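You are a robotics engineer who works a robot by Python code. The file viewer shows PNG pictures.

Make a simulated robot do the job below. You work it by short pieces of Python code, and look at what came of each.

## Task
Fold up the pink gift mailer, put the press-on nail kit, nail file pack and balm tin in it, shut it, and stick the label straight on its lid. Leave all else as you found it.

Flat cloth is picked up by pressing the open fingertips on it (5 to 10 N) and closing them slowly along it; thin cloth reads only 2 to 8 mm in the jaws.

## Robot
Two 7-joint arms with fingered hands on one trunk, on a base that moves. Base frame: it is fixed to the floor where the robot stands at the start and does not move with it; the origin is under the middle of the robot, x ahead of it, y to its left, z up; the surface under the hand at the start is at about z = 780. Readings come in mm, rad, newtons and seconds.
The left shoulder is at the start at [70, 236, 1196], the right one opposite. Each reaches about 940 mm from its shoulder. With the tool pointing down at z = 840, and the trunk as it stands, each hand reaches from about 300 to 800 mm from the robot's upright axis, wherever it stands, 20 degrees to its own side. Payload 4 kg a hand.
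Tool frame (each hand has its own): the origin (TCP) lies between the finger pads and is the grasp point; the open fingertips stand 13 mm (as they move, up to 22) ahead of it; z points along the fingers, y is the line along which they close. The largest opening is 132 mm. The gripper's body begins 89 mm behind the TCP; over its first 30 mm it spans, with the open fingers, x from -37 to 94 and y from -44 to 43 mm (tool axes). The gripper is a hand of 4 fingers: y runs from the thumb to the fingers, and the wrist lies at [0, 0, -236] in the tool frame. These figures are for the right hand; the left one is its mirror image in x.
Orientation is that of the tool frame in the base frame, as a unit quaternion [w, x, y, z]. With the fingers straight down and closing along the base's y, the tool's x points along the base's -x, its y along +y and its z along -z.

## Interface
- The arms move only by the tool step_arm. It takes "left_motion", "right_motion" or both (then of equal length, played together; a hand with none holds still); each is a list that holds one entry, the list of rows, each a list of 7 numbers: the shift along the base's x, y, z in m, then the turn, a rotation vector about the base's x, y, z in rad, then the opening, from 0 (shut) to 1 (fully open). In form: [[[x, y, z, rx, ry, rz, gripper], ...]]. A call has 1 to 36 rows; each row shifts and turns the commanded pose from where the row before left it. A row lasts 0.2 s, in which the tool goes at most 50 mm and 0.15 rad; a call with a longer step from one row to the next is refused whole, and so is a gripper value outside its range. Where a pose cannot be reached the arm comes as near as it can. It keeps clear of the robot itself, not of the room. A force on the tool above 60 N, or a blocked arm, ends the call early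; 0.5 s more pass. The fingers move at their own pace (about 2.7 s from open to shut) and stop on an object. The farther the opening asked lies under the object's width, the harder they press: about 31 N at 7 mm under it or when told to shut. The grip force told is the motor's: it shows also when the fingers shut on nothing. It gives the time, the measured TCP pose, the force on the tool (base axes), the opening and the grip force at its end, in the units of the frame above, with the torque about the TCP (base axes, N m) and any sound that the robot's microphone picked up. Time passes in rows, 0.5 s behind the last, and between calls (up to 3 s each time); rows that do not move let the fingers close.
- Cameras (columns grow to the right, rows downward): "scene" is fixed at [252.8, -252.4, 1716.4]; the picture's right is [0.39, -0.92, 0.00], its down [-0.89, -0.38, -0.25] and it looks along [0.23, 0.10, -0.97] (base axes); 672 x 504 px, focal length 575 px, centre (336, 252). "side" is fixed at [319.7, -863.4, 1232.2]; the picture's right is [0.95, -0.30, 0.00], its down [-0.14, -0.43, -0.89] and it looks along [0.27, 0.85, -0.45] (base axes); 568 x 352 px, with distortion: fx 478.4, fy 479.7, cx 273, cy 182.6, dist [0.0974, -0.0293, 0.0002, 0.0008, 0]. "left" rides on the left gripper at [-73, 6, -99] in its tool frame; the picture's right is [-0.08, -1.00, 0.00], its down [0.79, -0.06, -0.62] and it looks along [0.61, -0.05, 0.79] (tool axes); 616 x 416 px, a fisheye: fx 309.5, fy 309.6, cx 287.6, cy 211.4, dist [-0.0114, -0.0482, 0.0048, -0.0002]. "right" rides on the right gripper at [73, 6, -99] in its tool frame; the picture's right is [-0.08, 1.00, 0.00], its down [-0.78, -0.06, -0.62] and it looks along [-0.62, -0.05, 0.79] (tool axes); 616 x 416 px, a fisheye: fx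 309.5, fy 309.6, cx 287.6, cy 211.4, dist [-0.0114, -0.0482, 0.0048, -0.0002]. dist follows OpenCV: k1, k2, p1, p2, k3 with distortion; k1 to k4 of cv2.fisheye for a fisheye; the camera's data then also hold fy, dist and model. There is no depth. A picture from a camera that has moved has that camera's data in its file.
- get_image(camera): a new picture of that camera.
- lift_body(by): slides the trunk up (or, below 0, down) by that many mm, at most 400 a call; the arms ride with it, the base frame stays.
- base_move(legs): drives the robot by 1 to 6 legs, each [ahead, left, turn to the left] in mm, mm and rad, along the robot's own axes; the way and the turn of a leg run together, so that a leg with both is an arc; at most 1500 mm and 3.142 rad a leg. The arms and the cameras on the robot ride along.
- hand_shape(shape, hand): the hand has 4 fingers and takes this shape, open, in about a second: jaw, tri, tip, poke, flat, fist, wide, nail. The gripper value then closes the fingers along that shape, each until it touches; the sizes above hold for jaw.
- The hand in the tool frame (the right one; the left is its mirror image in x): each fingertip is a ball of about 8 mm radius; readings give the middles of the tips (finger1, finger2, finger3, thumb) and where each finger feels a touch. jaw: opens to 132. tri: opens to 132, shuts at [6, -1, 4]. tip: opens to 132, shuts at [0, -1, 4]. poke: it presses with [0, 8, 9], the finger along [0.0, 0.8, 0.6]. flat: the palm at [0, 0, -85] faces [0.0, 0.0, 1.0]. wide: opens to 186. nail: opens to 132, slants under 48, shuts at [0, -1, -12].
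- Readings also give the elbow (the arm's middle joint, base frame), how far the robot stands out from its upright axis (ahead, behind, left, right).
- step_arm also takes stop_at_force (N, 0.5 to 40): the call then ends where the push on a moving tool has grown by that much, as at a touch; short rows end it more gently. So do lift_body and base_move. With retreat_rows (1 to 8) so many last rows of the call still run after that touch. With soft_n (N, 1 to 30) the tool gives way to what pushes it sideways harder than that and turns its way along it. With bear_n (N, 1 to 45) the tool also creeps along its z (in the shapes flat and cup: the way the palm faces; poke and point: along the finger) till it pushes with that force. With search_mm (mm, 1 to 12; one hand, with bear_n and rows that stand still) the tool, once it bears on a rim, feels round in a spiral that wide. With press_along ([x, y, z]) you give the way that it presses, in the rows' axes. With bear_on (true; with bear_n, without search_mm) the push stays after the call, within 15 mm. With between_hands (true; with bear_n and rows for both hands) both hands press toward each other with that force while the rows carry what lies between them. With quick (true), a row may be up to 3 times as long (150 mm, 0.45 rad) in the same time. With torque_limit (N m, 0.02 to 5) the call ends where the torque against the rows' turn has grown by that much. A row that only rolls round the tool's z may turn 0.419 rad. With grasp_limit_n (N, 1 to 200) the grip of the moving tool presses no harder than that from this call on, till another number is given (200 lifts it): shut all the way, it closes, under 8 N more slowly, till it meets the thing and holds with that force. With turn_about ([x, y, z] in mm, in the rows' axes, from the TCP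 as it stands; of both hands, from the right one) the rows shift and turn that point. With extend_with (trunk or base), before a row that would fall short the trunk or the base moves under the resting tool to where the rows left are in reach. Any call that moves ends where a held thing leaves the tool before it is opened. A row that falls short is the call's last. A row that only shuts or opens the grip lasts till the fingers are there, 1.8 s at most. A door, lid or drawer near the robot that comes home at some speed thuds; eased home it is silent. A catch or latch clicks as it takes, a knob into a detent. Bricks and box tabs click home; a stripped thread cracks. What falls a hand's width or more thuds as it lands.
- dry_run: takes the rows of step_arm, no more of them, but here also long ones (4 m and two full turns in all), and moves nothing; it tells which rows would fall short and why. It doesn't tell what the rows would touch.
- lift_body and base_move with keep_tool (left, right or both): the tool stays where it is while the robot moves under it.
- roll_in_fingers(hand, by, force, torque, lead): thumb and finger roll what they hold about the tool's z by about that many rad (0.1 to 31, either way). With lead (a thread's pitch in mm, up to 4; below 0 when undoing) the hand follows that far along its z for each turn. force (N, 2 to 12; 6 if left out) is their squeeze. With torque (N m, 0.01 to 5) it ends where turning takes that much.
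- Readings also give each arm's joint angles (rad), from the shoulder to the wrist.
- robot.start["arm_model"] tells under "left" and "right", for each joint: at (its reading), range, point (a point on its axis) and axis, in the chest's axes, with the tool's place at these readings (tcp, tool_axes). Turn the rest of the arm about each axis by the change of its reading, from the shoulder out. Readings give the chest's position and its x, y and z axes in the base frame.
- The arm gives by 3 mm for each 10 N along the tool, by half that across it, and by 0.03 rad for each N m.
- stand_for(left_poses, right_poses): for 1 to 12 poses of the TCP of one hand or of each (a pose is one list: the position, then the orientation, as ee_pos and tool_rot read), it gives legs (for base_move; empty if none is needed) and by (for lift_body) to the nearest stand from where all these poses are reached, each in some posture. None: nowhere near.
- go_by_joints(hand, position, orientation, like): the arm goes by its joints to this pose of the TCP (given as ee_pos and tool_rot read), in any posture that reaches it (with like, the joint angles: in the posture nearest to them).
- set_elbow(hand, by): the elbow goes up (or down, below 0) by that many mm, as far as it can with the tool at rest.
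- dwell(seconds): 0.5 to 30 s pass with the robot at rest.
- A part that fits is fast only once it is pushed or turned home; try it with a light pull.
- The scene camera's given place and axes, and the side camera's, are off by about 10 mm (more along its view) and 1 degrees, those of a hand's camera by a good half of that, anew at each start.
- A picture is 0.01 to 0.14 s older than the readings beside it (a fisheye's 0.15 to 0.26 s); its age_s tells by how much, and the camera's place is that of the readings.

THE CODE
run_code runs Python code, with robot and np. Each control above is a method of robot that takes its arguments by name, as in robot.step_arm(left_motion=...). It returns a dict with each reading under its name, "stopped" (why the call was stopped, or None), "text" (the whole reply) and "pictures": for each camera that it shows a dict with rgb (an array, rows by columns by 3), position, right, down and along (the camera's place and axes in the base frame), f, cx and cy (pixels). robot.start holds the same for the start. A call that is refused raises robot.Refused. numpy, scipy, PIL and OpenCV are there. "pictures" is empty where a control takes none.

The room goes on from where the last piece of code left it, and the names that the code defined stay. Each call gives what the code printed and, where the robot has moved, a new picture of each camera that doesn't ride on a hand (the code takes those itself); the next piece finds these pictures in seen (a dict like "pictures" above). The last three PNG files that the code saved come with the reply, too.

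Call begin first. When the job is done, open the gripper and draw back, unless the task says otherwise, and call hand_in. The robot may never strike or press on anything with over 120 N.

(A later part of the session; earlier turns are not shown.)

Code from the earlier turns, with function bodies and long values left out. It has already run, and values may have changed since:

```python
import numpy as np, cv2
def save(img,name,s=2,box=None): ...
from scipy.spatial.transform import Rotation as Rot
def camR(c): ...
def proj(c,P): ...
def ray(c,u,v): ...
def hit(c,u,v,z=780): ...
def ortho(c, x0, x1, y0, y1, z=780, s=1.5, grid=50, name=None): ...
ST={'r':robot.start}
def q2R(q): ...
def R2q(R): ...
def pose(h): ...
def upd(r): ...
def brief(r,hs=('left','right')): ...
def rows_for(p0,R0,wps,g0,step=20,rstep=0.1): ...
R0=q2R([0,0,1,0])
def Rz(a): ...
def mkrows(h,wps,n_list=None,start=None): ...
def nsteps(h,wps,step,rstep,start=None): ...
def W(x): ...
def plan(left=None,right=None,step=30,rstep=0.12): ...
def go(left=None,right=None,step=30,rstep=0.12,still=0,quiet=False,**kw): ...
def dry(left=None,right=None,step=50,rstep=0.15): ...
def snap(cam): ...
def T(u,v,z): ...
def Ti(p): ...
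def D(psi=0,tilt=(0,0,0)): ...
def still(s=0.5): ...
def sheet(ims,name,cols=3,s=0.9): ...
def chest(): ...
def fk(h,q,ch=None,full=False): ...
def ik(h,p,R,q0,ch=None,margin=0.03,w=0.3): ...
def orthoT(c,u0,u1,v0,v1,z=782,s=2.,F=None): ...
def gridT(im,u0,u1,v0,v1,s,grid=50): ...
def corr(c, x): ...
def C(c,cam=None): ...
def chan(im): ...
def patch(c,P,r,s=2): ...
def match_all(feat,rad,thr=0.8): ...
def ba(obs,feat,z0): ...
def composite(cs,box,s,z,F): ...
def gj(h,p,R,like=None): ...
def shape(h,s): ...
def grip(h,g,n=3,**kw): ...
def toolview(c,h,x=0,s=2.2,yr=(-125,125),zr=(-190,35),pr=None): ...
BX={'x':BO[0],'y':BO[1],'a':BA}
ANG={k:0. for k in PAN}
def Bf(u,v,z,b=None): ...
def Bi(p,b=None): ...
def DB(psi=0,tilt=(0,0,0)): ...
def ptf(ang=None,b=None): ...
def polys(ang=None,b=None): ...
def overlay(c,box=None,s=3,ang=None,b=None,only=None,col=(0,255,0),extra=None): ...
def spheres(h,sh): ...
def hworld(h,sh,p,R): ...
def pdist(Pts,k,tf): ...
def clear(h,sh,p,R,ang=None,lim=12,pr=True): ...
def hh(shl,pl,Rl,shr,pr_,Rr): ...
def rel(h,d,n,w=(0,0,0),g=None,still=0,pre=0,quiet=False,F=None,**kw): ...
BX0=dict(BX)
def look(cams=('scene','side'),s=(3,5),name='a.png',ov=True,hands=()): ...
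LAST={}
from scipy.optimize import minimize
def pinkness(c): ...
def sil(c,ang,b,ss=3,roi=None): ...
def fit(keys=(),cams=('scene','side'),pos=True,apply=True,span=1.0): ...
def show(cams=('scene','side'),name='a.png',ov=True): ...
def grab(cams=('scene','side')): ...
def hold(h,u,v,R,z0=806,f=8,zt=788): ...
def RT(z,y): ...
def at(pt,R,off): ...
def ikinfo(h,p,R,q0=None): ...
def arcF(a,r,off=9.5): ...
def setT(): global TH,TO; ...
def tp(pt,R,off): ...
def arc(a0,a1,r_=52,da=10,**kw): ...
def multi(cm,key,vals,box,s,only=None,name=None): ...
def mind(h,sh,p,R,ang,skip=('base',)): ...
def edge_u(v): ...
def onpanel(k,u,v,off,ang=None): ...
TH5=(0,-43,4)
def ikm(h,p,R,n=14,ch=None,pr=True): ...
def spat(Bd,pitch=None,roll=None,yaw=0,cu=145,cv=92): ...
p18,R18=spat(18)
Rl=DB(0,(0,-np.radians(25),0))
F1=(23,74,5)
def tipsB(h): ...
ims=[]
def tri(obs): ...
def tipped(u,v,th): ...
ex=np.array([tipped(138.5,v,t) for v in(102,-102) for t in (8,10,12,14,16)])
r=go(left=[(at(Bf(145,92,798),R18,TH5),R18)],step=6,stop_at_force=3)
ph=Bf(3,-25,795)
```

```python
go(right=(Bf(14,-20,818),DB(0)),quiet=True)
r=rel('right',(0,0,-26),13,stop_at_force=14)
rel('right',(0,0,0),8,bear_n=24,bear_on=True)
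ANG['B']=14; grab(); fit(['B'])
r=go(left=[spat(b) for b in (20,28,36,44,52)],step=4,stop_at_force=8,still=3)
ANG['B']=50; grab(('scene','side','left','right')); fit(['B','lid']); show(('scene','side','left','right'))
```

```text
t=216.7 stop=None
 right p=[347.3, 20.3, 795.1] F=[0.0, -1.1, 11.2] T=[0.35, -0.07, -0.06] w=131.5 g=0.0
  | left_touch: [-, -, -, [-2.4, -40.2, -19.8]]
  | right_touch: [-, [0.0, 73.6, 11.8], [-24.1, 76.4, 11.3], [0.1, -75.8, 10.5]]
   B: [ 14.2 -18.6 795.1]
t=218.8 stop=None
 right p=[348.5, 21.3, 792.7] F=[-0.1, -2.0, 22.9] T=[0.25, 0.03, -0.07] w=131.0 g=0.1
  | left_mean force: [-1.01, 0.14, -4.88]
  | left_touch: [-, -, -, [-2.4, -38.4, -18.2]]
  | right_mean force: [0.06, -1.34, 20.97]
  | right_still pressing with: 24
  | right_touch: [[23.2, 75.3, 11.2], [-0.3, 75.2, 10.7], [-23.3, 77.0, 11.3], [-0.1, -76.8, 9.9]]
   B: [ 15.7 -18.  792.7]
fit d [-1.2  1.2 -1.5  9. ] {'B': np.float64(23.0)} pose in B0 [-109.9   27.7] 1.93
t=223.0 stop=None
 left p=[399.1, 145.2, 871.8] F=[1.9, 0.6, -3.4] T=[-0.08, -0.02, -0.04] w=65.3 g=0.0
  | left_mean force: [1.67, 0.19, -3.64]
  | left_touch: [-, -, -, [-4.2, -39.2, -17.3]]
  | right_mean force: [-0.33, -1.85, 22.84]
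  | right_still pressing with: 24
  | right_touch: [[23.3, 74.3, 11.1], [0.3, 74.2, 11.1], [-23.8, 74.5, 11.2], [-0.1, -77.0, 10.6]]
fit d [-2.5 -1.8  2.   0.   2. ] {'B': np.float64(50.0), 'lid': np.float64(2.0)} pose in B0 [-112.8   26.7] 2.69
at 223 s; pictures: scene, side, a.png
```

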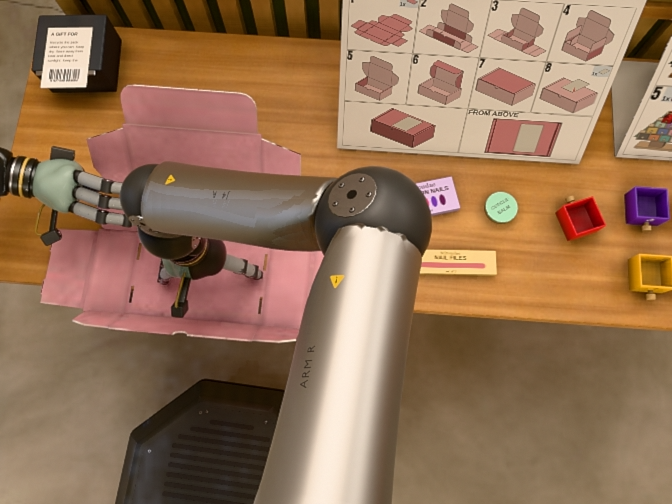

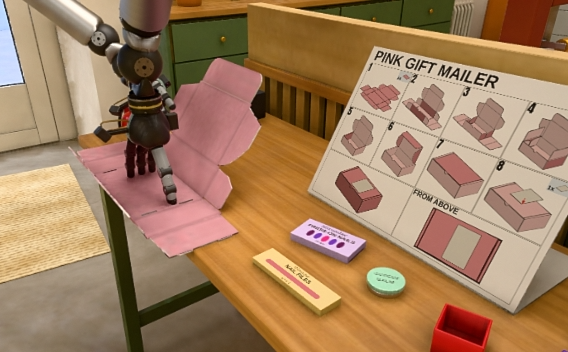

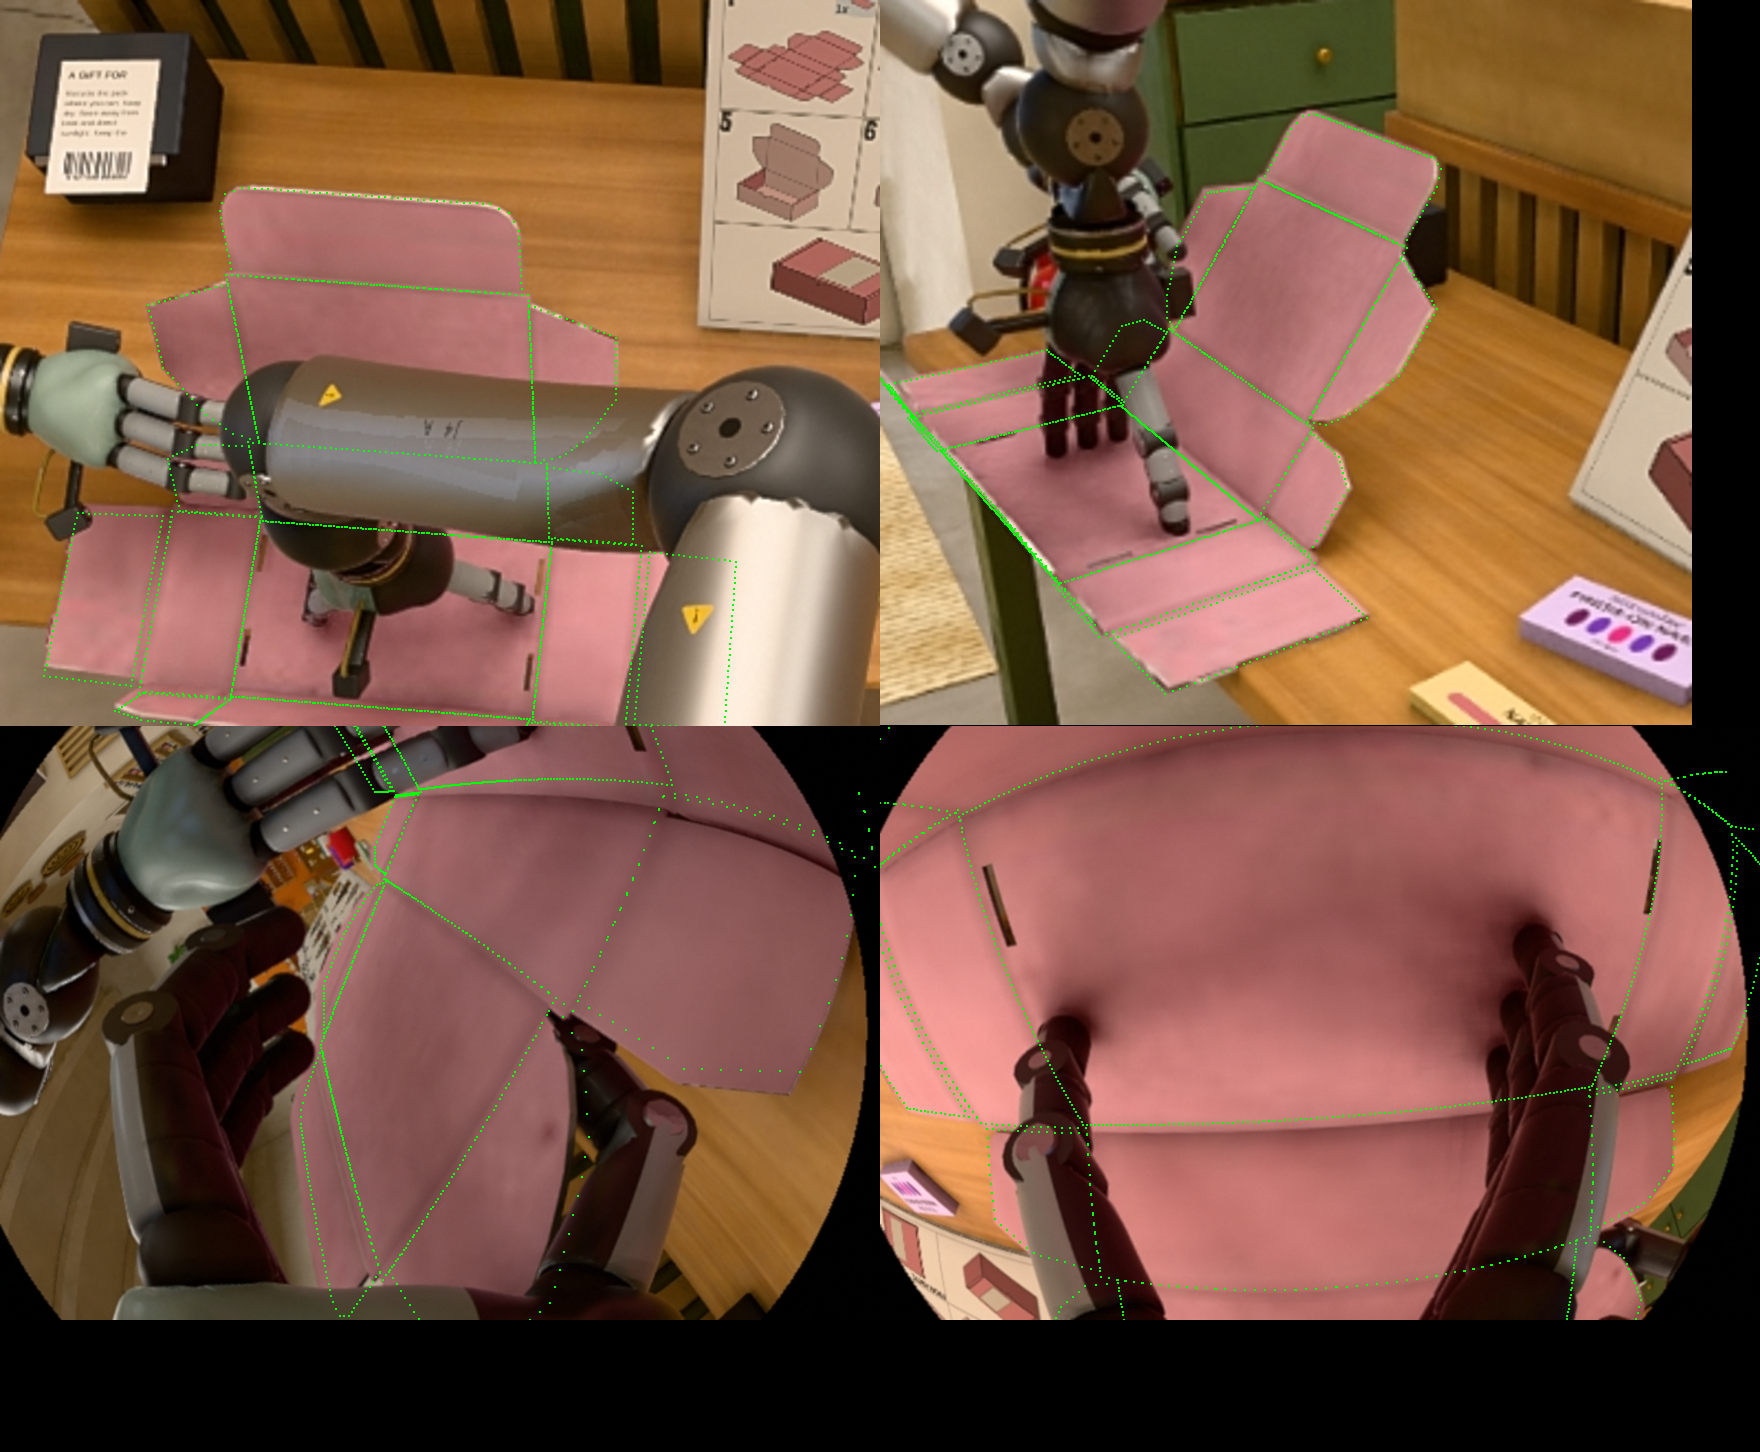

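```python
def samp(img,uv):
    return cv2.remap(img,uv[:,0].astype(np.float32)[None],uv[:,1].astype(np.float32)[None],cv2.INTER_LINEAR,borderValue=0)[0]
SLOT=np.array([[u0+du,v0+dv] for u0 in(-37,37) for v0 in(-107.2,107.2) for du in np.linspace(-13,13,9) for dv in(-1,1)])
SOUT=np.array([[u0+du,v0+dv] for u0 in(-37,37) for v0 in(-107.2,107.2) for du,dv in [(x,y) for x in np.linspace(-13,13,7) for y in(-4.5,4.5)]+[(x,y) for x in(-17,17) for y in(-1,1)]])
def fitslots(cams=('scene','side','right','left'),rad=6,apply=True):
    data=[]
    for cm in cams:
        c=LAST[cm]; f=cv2.GaussianBlur(c['rgb'].astype(np.float32),(0,0),0.6); data.append((c,np.log(f[...,2]+8),cv2.dilate(pinkness(c)[0],np.ones((3,3)))))
    def f(x):
        b=dict(x=BX['x']+x[0],y=BX['y']+x[1],a=BX['a']+x[2]/110); Rm=Rz(b['a']).as_matrix(); o=np.array([b['x'],b['y'],781.3]); s=0
        Pi=np.c_[SLOT,np.zeros(len(SLOT))]@Rm.T+o; Po=np.c_[SOUT,np.zeros(len(SOUT))]@Rm.T+o
        for c,g,pk in data:
            a=samp(g,proj(c,Pi)).reshape(4,-1).mean(1); uo=proj(c,Po); bb=samp(g,uo).reshape(4,-1); w=samp(pk,uo).reshape(4,-1).mean(1)
            s+=((bb.mean(1)-bb.std(1)*0.5-a).clip(0,None)*(w>0.7)).sum()
        return -s
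    best=min(([x,y,a] for x in np.arange(-rad,rad+1,1.5) for y in np.arange(-rad,rad+1,1.5) for a in np.arange(-rad/2,rad/2+.1,1.5)),key=f)
    s=minimize(f,best,method='Nelder-Mead',options=dict(xatol=.05,initial_simplex=np.array(best)+np.r_[np.zeros((1,3)),np.eye(3)]))
    if apply: BX['x']+=s.x[0]; BX['y']+=s.x[1]; BX['a']+=s.x[2]/110
    print('slots d',s.x.round(1),'score',round(-s.fun,2),'pose in B0',Bi([BX['x'],BX['y'],0],BX0)[:2].round(1),round(np.degrees(BX['a']-BX0['a']),2))
fitslots(); fit(['B','lid','WL'],pos=False)
r=go(left=[spat(b,cu=143) for b in (60,69,78)],step=4,stop_at_force=8,still=3)
ANG['B']=76; grab(('scene','side','left','right')); fitslots(); fit(['B','lid','WL'],pos=False); show(('scene','side','left','right'))
```

```text
slots d [ 4.4  2.8 -1.8] score 3.9 pose in B0 [-107.8   28.2] 1.78
fit d [1.  1.2 6.5] {'B': np.float64(51.0), 'lid': np.float64(3.2), 'WL': np.float64(6.5)} pose in B0 [-107.8   28.2] 1.78
t=226.5 stop=None
 left p=[360.4, 135.8, 877.7] F=[2.6, -0.4, -3.2] T=[-0.05, -0.02, -0.08] w=65.3 g=0.1
  | left_mean force: [2.92, -0.24, -1.64]
  | left_touch: [-, -, -, [-3.4, -36.4, 2.8]]
  | right_mean force: [-0.28, -1.79, 23.92]
  | right_still pressing with: 24
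  | right_touch: [[22.9, 74.7, 11.0], [-0.3, 75.4, 11.1], [-23.5, 74.1, 11.0], [0.0, -75.2, 11.1]]
slots d [0.7 0.  0.8] score 4.33 pose in B0 [-107.1   28. ] 2.18
fit d [ 0.5  0.  -5.8] {'B': np.float64(76.5), 'lid': np.float64(3.2), 'WL': np.float64(0.8)} pose in B0 [-107.1   28. ] 2.18
at 227 s; pictures: scene, side, a.png
```

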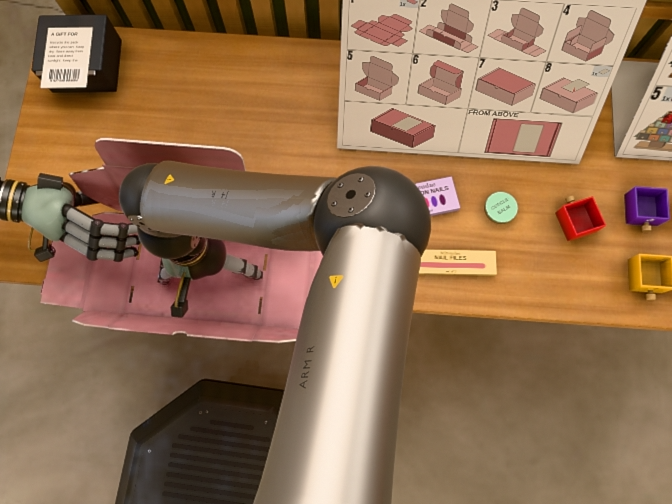

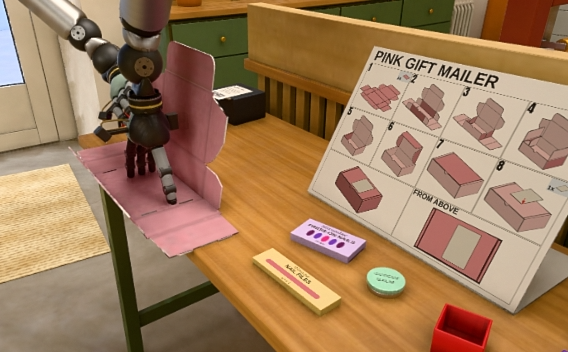

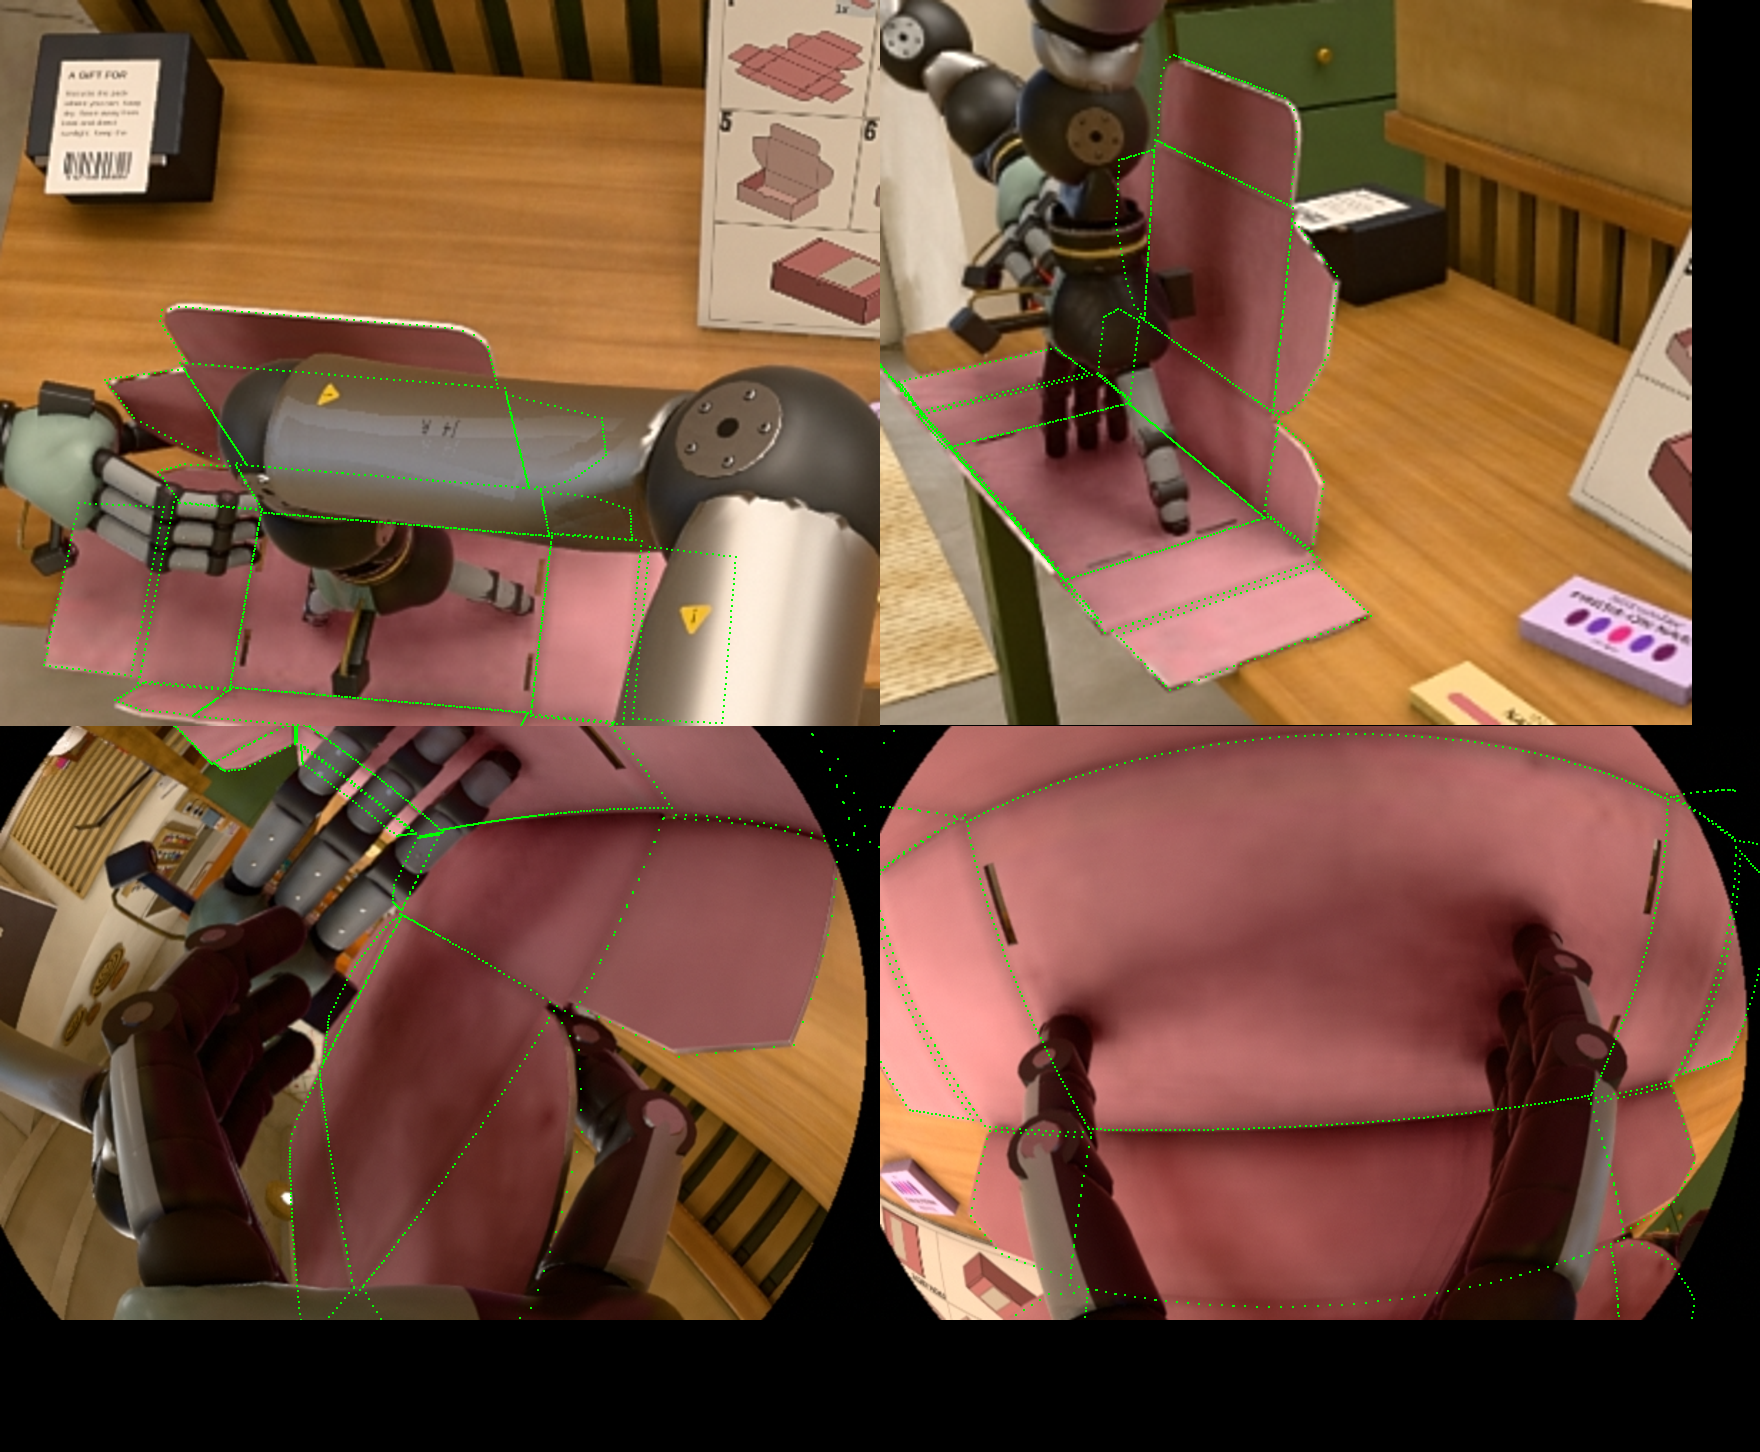

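```python
r=go(left=[spat(b,cu=143) for b in (69,60,50,42)],step=6,still=2)
rel('right',(0,0,30),4,quiet=True)
ANG['B']=45; grab(('scene','side','left','right')); fitslots(); fit(['B','lid'],pos=False)
Rs=Rz(BX['a'])*Rot.from_euler('xy',[8,3],degrees=True)*Rz(np.pi/2)*R0
ps=Bf(17,-221,797)
for Bd in (90,105,122,128): clear('right','jaw.5',ps,Rs,dict(ANG,B=Bd,lid=5),lim=20)
dry(right=[(Bf(-5,-30,900),DB(0)),(Bf(0,-200,890),DB(0.8),0.46),(ps+[0,0,20],Rs),(ps,Rs)])
```

```text
t=230.5 stop=None
 left p=[410.2, 149.6, 862.7] F=[0.4, -0.2, -0.6] T=[0.03, 0.0, 0.0] w=65.4 g=0.1
  | left_mean force: [0.21, 0.04, -0.15]
  | right_mean force: [0.06, -2.23, 23.42]
  | right_still pressing with: 24
  | right_touch: [[23.4, 76.8, 11.4], [-0.2, 73.6, 10.5], [-23.0, 73.2, 10.7], [0.3, -74.8, 10.7]]
slots d [-0.7 -1.1  1.1] score 2.91 pose in B0 [-108.1   27.1] 2.74
fit d [ 3.5 -9.5] {'B': np.float64(48.5), 'lid': np.float64(-6.2)} pose in B0 [-108.1   27.1] 2.74
{'OR': (13.8, 'f3.3'), 'SR': (9.9, 'f3.3'), 'IR': (1.0, 'th.3'), 'tbl': (2.8, 'th.3')}
{'WR': (6.6, 'pod'), 'OR': (13.8, 'f3.3'), 'SR': (9.9, 'f3.3'), 'IR': (1.0, 'th.3'), 'tbl': (2.8, 'th.3')}
{'OR': (13.8, 'f3.3'), 'SR': (9.9, 'f3.3'), 'IR': (1.0, 'th.3'), 'tbl': (2.8, 'th.3')}
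{'OR': (13.8, 'f3.3'), 'SR': (9.9, 'f3.3'), 'IR': (1.0, 'th.3'), 'tbl': (2.8, 'th.3')}
every row is in reach
right fingertips at the last pose, as now bent (base frame): [[351.0, -212.0, 792.0], [343.0, -191.0, 796.0], [337.0, -169.0, 798.0], [484.0, -144.0, 789.0]]
at 232 s; pictures: scene, side
```

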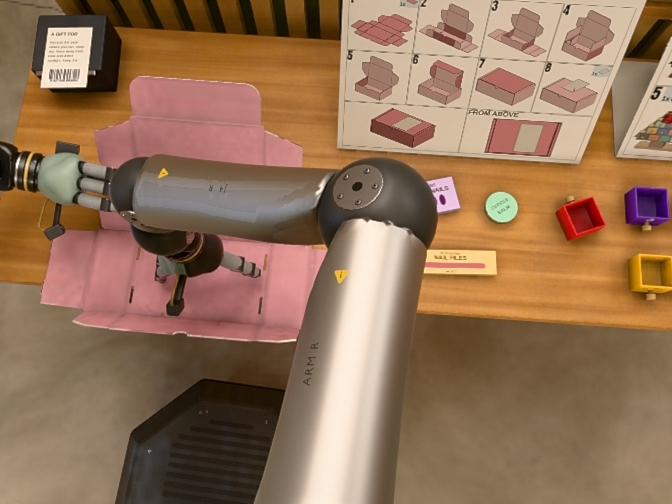

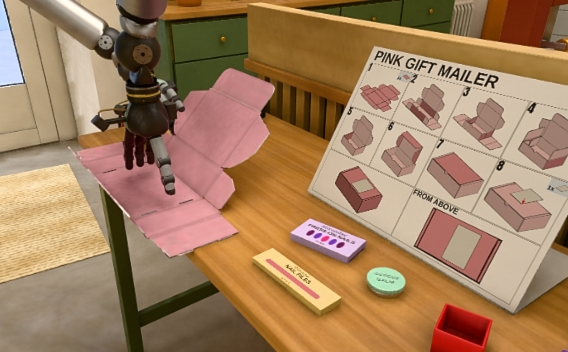

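```python
go(right=[(Bf(-5,-30,900),DB(0)),(Bf(0,-200,890),DB(0.8),0.46),(ps+[0,0,12],Rs)],quiet=True)
r=rel('right',(0,0,-18),9,stop_at_force=5,pre=3)
rel('right',(0,0,0),10,bear_n=30,bear_on=True); print(tipsB('right'))
r=go(left=[spat(b,cu=143) for b in (52,62,72,82,91,100)],step=4,stop_at_force=8,still=3)
ANG['B']=98; ANG['lid']=3; grab(('scene','side','left','right')); fitslots(); fit(['B','lid'],pos=False); show(('scene','side','left','right'))
```

```text
t=239.0 stop=stopped in row 11 (right hand): the force on the tool changed by as much as was asked; the commanded pose now lies on the row's line, as far along as the tool got
 right p=[414.4, -168.2, 799.4] F=[-0.1, 0.2, 1.7] T=[0.04, -0.09, -0.02] w=59.9 g=0.0
  | right_touch: [-, -, -, [6.6, -43.9, 13.5]]
  | stopped in row 11 (right hand): the force on the tool changed by as much as was asked; the commanded pose now lies on the row's line, as far along as the tool got
   B: [  17.3 -219.7  799.4]
t=241.3 stop=None
 right p=[413.6, -168.2, 799.1] F=[-1.8, -7.8, 30.2] T=[-0.37, -0.4, 0.06] w=60.3 g=0.1
  | left_mean force: [0.09, 0.07, -0.05]
  | left_touch: [-, -, -, [-4.0, -37.1, -18.1]]
  | right_mean force: [-1.12, -4.91, 27.03]
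  | right_still pressing with: 30
  | right_touch: [[28.7, 38.7, 13.8], -, -, [6.4, -43.3, 13.8]]
   B: [  16.5 -219.4  799.1]
[[ -22.  -240.7  792.7]
 [ -21.5 -219.4  795.2]
 [ -20.8 -195.8  798.7]
 [  55.5 -218.8  793.3]]
t=247.3 stop=None
 left p=[323.4, 128.3, 870.8] F=[1.9, 1.4, -0.9] T=[0.0, -0.01, 0.04] w=65.1 g=0.1
  | left_mean force: [1.85, 1.82, -0.33]
  | left_touch: [-, -, -, [-1.9, -34.6, 4.0]]
  | right_mean force: [-2.91, -3.45, 30.06]
  | right_still pressing with: 30
  | right_touch: [[28.6, 39.3, 13.7], -, -, [6.4, -42.9, 13.2]]
slots d [-8.4 -0.5  8.4] score 1.43 pose in B0 [-116.3   28.9] 7.1
fit d [-7.8 -5.8] {'B': np.float64(90.2), 'lid': np.float64(-2.8)} pose in B0 [-116.3   28.9] 7.1
at 247 s; pictures: scene, side, a.png
```

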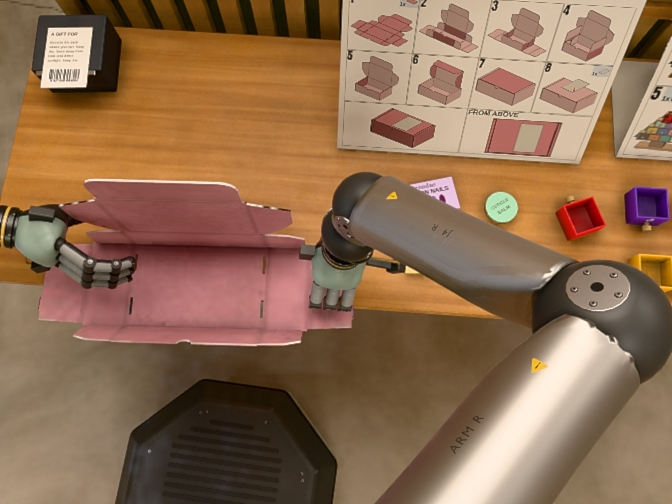

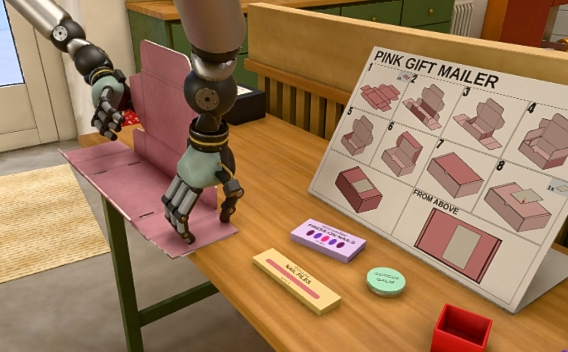

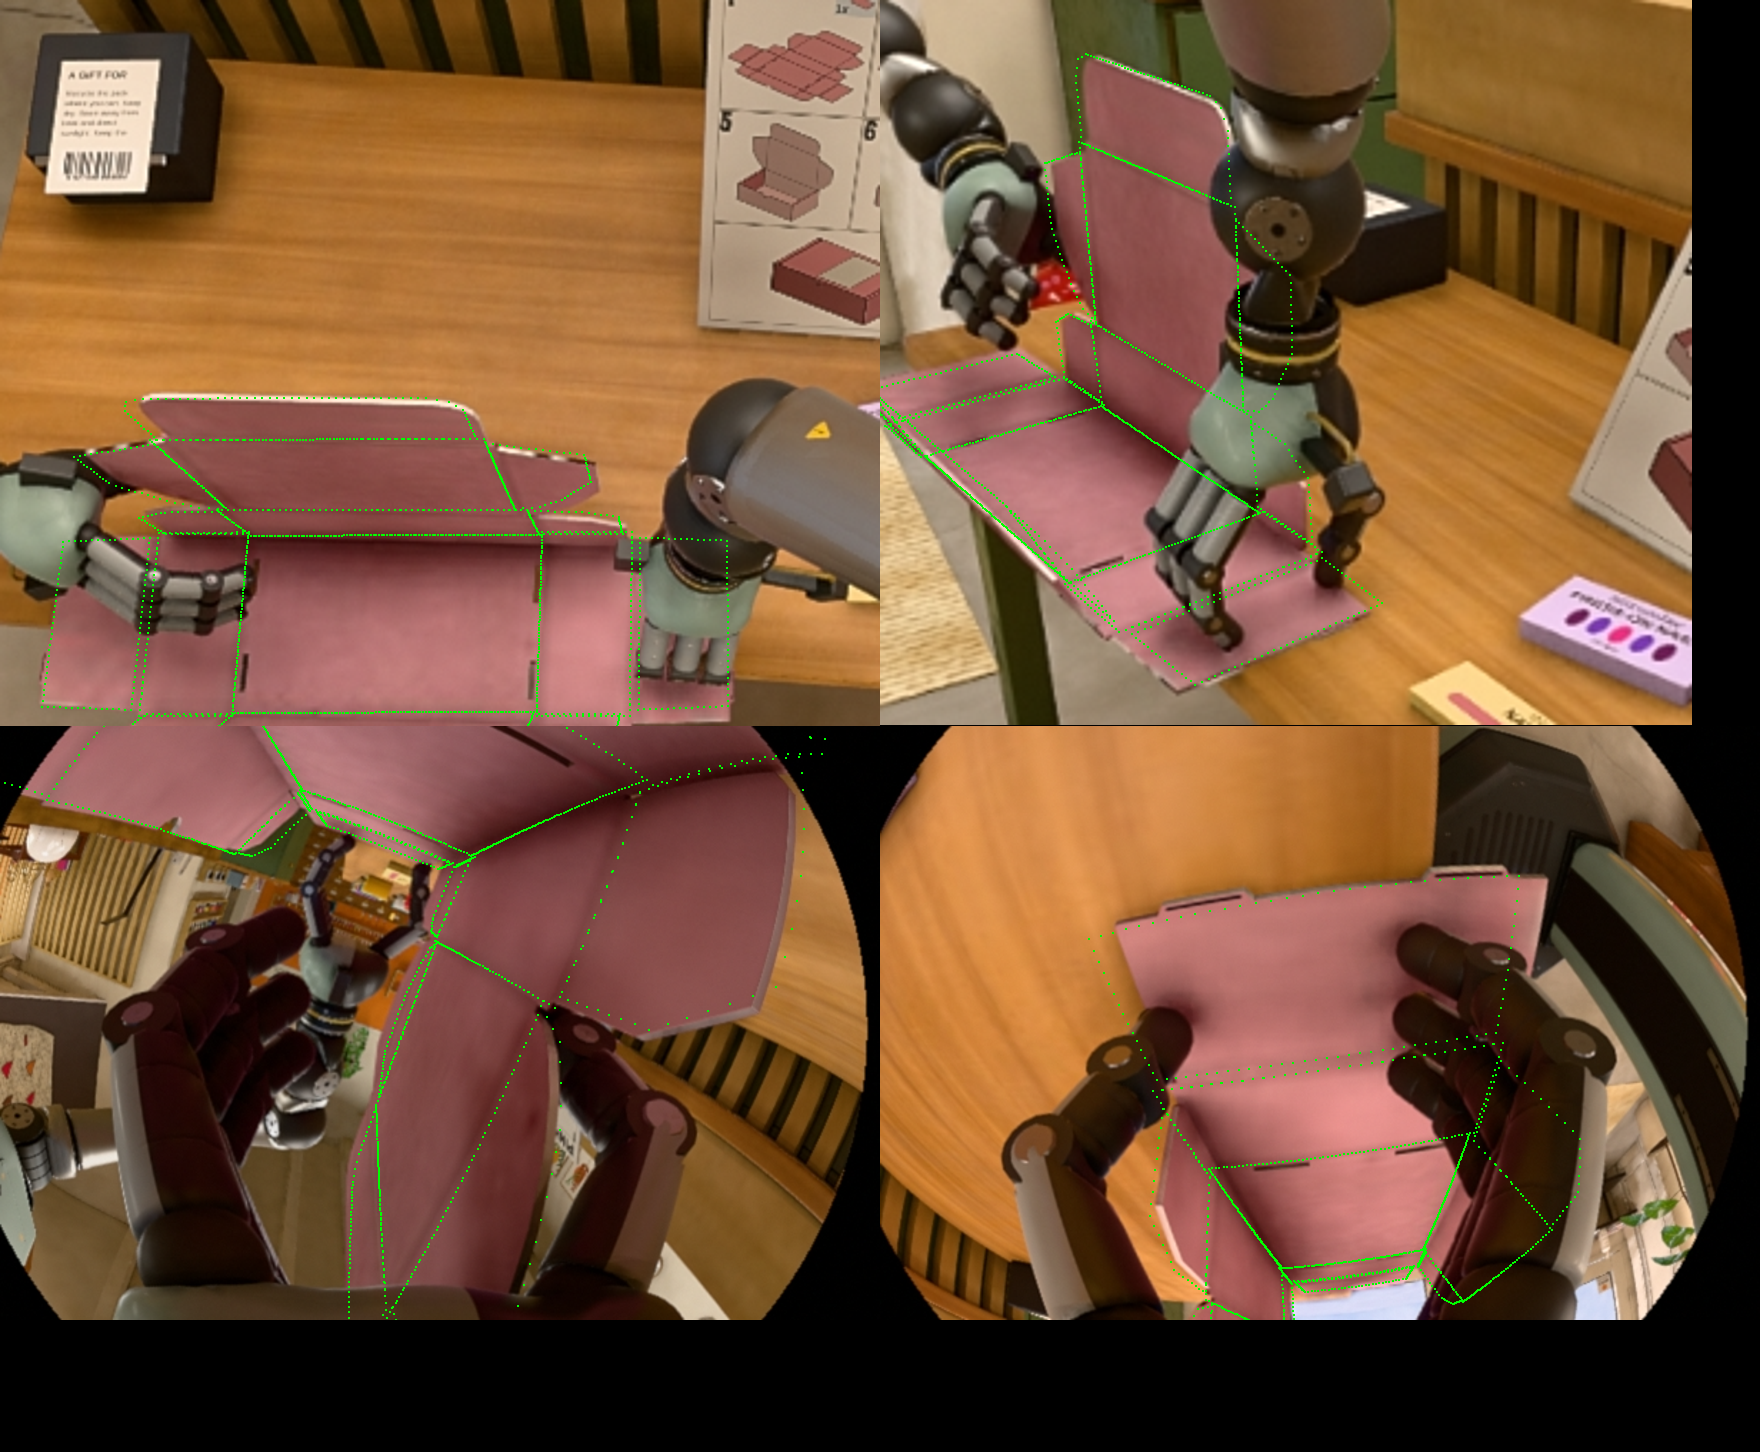

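```python
r=go(left=[spat(b,cu=143) for b in (90,80,70,60,52)],step=6,still=2)
p,R=spat(52,cu=143)
go(left=[(p+Rz(BX['a']).apply([0,100,0]),R)],step=10,quiet=True)
rel('right',(0,0,40),4,quiet=True)
ANG['B']=60; ANG['lid']=-4; grab(('scene','side','left','right')); fit(['B','lid']); fitslots(); fit(['B','lid','F'],pos=False); show(('scene','side','left','right')); print(edge_u(-200),edge_u(0),edge_u(200))
```

```text
t=250.7 stop=None
 left p=[380.2, 150.3, 871.0] F=[-0.8, 0.0, 0.5] T=[0.0, -0.02, -0.02] w=65.8 g=0.0
  | left_mean force: [0.2, 0.07, 0.31]
  | right_mean force: [-2.72, -2.74, 29.01]
  | right_still pressing with: 30
  | right_touch: [[27.5, 38.8, 14.7], -, -, [5.3, -44.6, 13.3]]
fit d [-4.2 -5.  -4.2 -1.5 -2.5] {'B': np.float64(58.5), 'lid': np.float64(-6.5)} pose in B0 [-121.8   25.3] 5.48
slots d [1.2 1.5 0. ] score 2.33 pose in B0 [-120.2   26.4] 5.49
fit d [-1.   2.2 -7. ] {'B': np.float64(57.5), 'lid': np.float64(-4.2), 'F': np.float64(58.0)} pose in B0 [-120.2   26.4] 5.49
-23.08243524458119 -15.318625618239622 -7.554815991898057
at 255 s; pictures: scene, side, a.png
```

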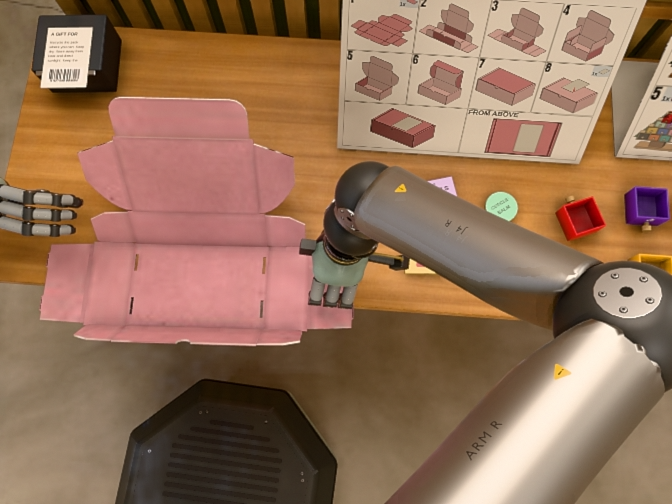

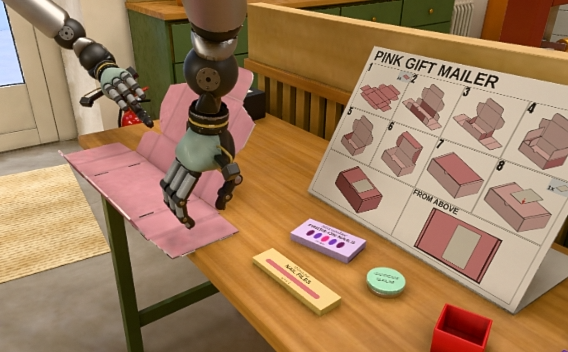

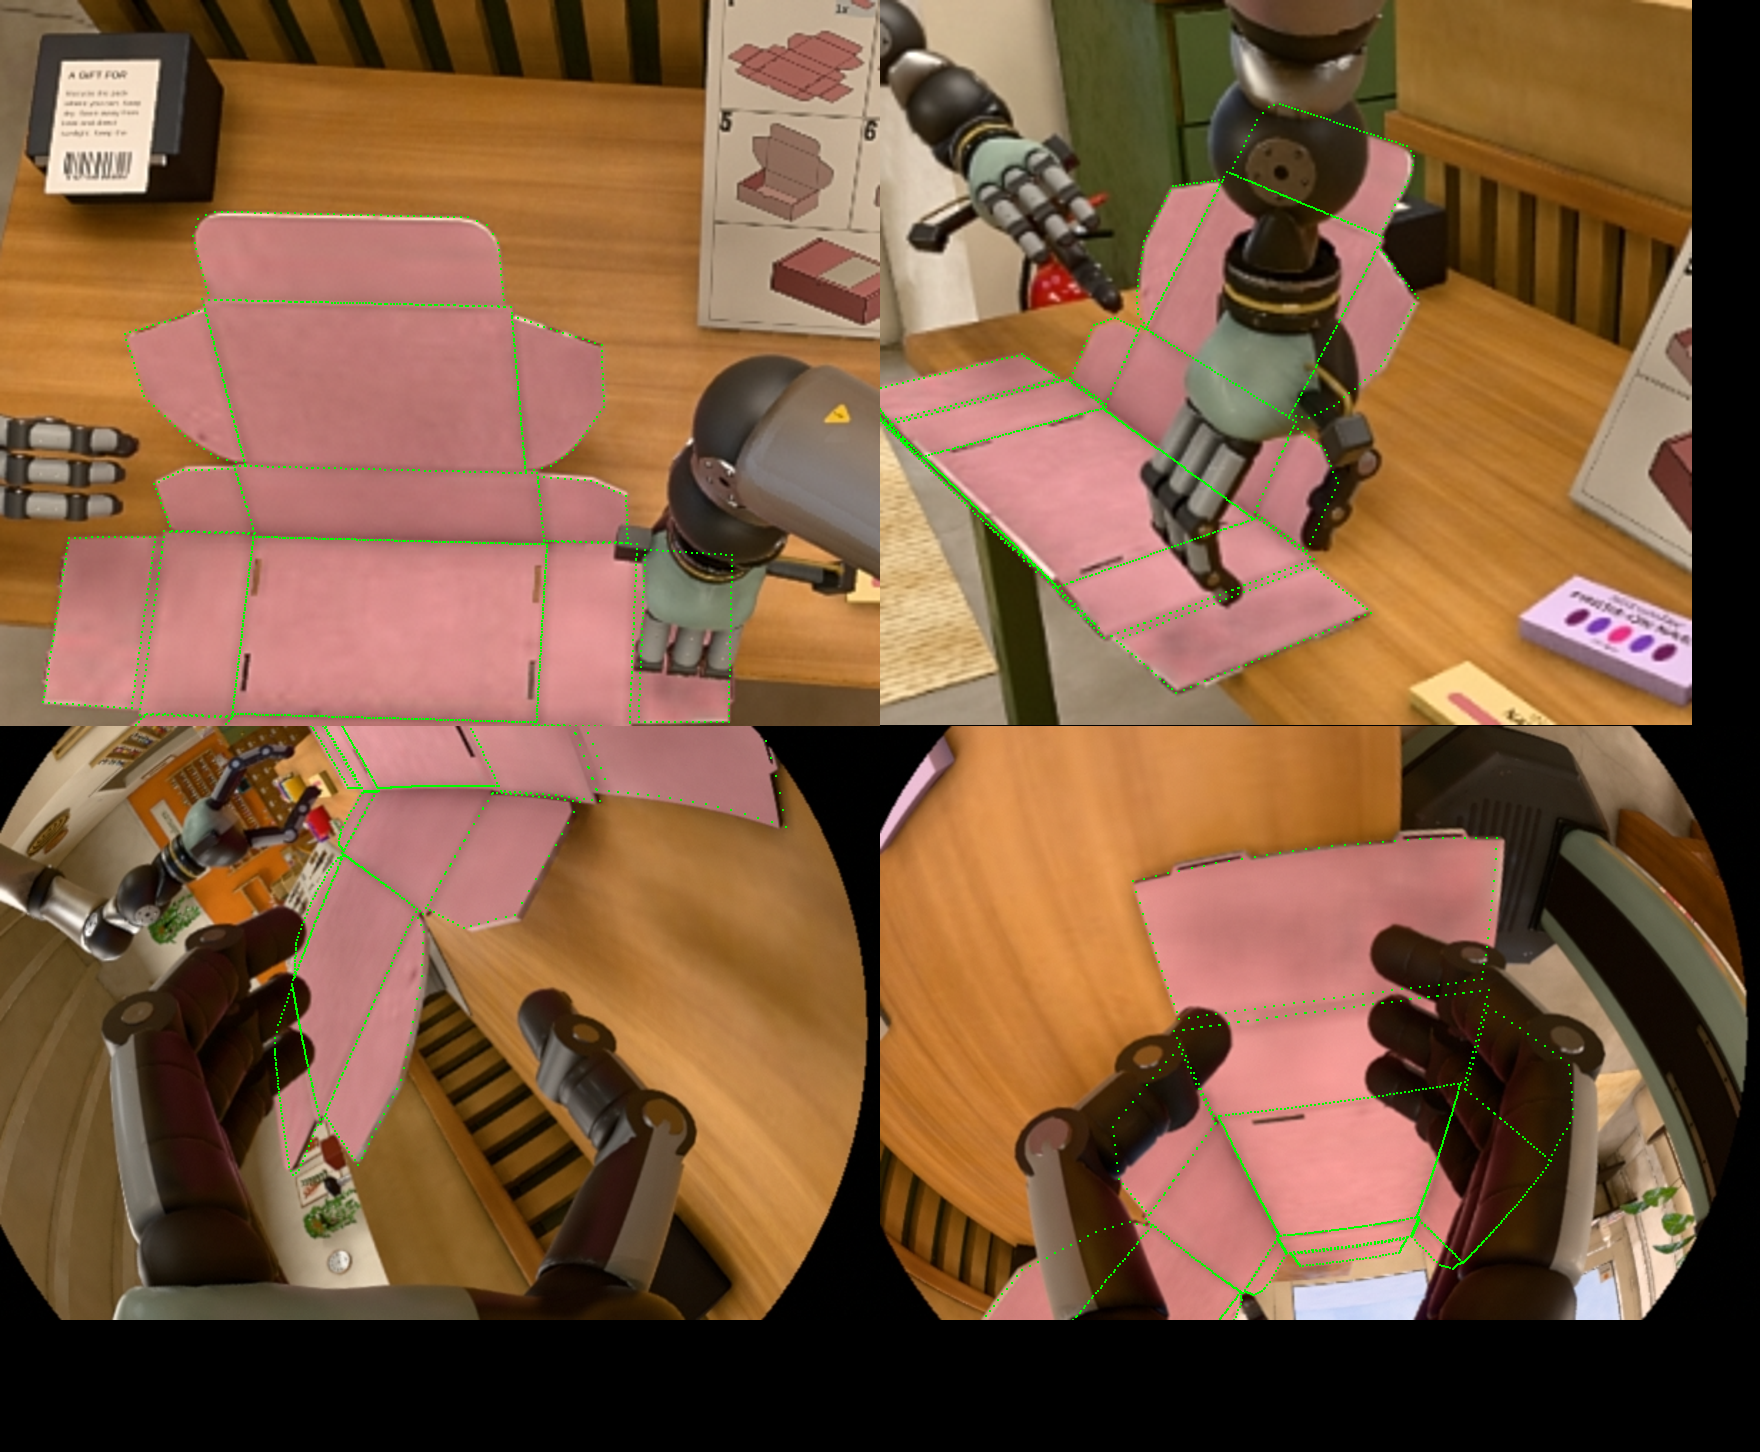

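```python
go(right=[(Bf(0,-200,900),DB(1.2),1.0),(Bf(10,-30,900),DB(0.153)),(Bf(35,0,803),DB(0.153))],quiet=True)
go(right=(Bf(45,0,799),DB(0.153)),step=5)
da=(BX0['a']+0.057)-BX['a']; du=edge_u(0)+46; print(da,du)
go(right=[(Bf(53.5,0,799),DB(0.153)),(Bf(53.5+du,0,799),DB(0.153+da))],step=4)
pn=Bf(du,0,0); BX['x'],BX['y']=pn[:2]; BX['a']+=da
rel('right',(-40,0,50),4,quiet=True)
grab(('scene','side','left','right')); fitslots(); fit(['B','lid','F'],pos=False); show(('scene','side','left','right')); print(edge_u(-200),edge_u(0),edge_u(200))
```

```text
t=259.9 stop=None
 right p=[357.7, 47.1, 799.0] F=[0.1, -0.1, -0.6] T=[0.01, -0.01, -0.02] w=131.8 g=0.1
-0.038737955755449804 30.681374381760378
t=262.6 stop=None
 right p=[395.9, 61.4, 799.3] F=[-1.0, -0.2, 0.4] T=[0.04, -0.04, 0.01] w=131.8 g=0.0
slots d [0.2 1.1 0.4] score 4.41 pose in B0 [-89.1  30.4] 3.48
fit d [-6.2  5.5  0. ] {'B': np.float64(51.2), 'lid': np.float64(1.2), 'F': np.float64(58.0)} pose in B0 [-89.1  30.4] 3.48
-47.31342392027291 -46.546588122529165 -45.77975232478542
at 264 s; pictures: scene, side, a.png
```

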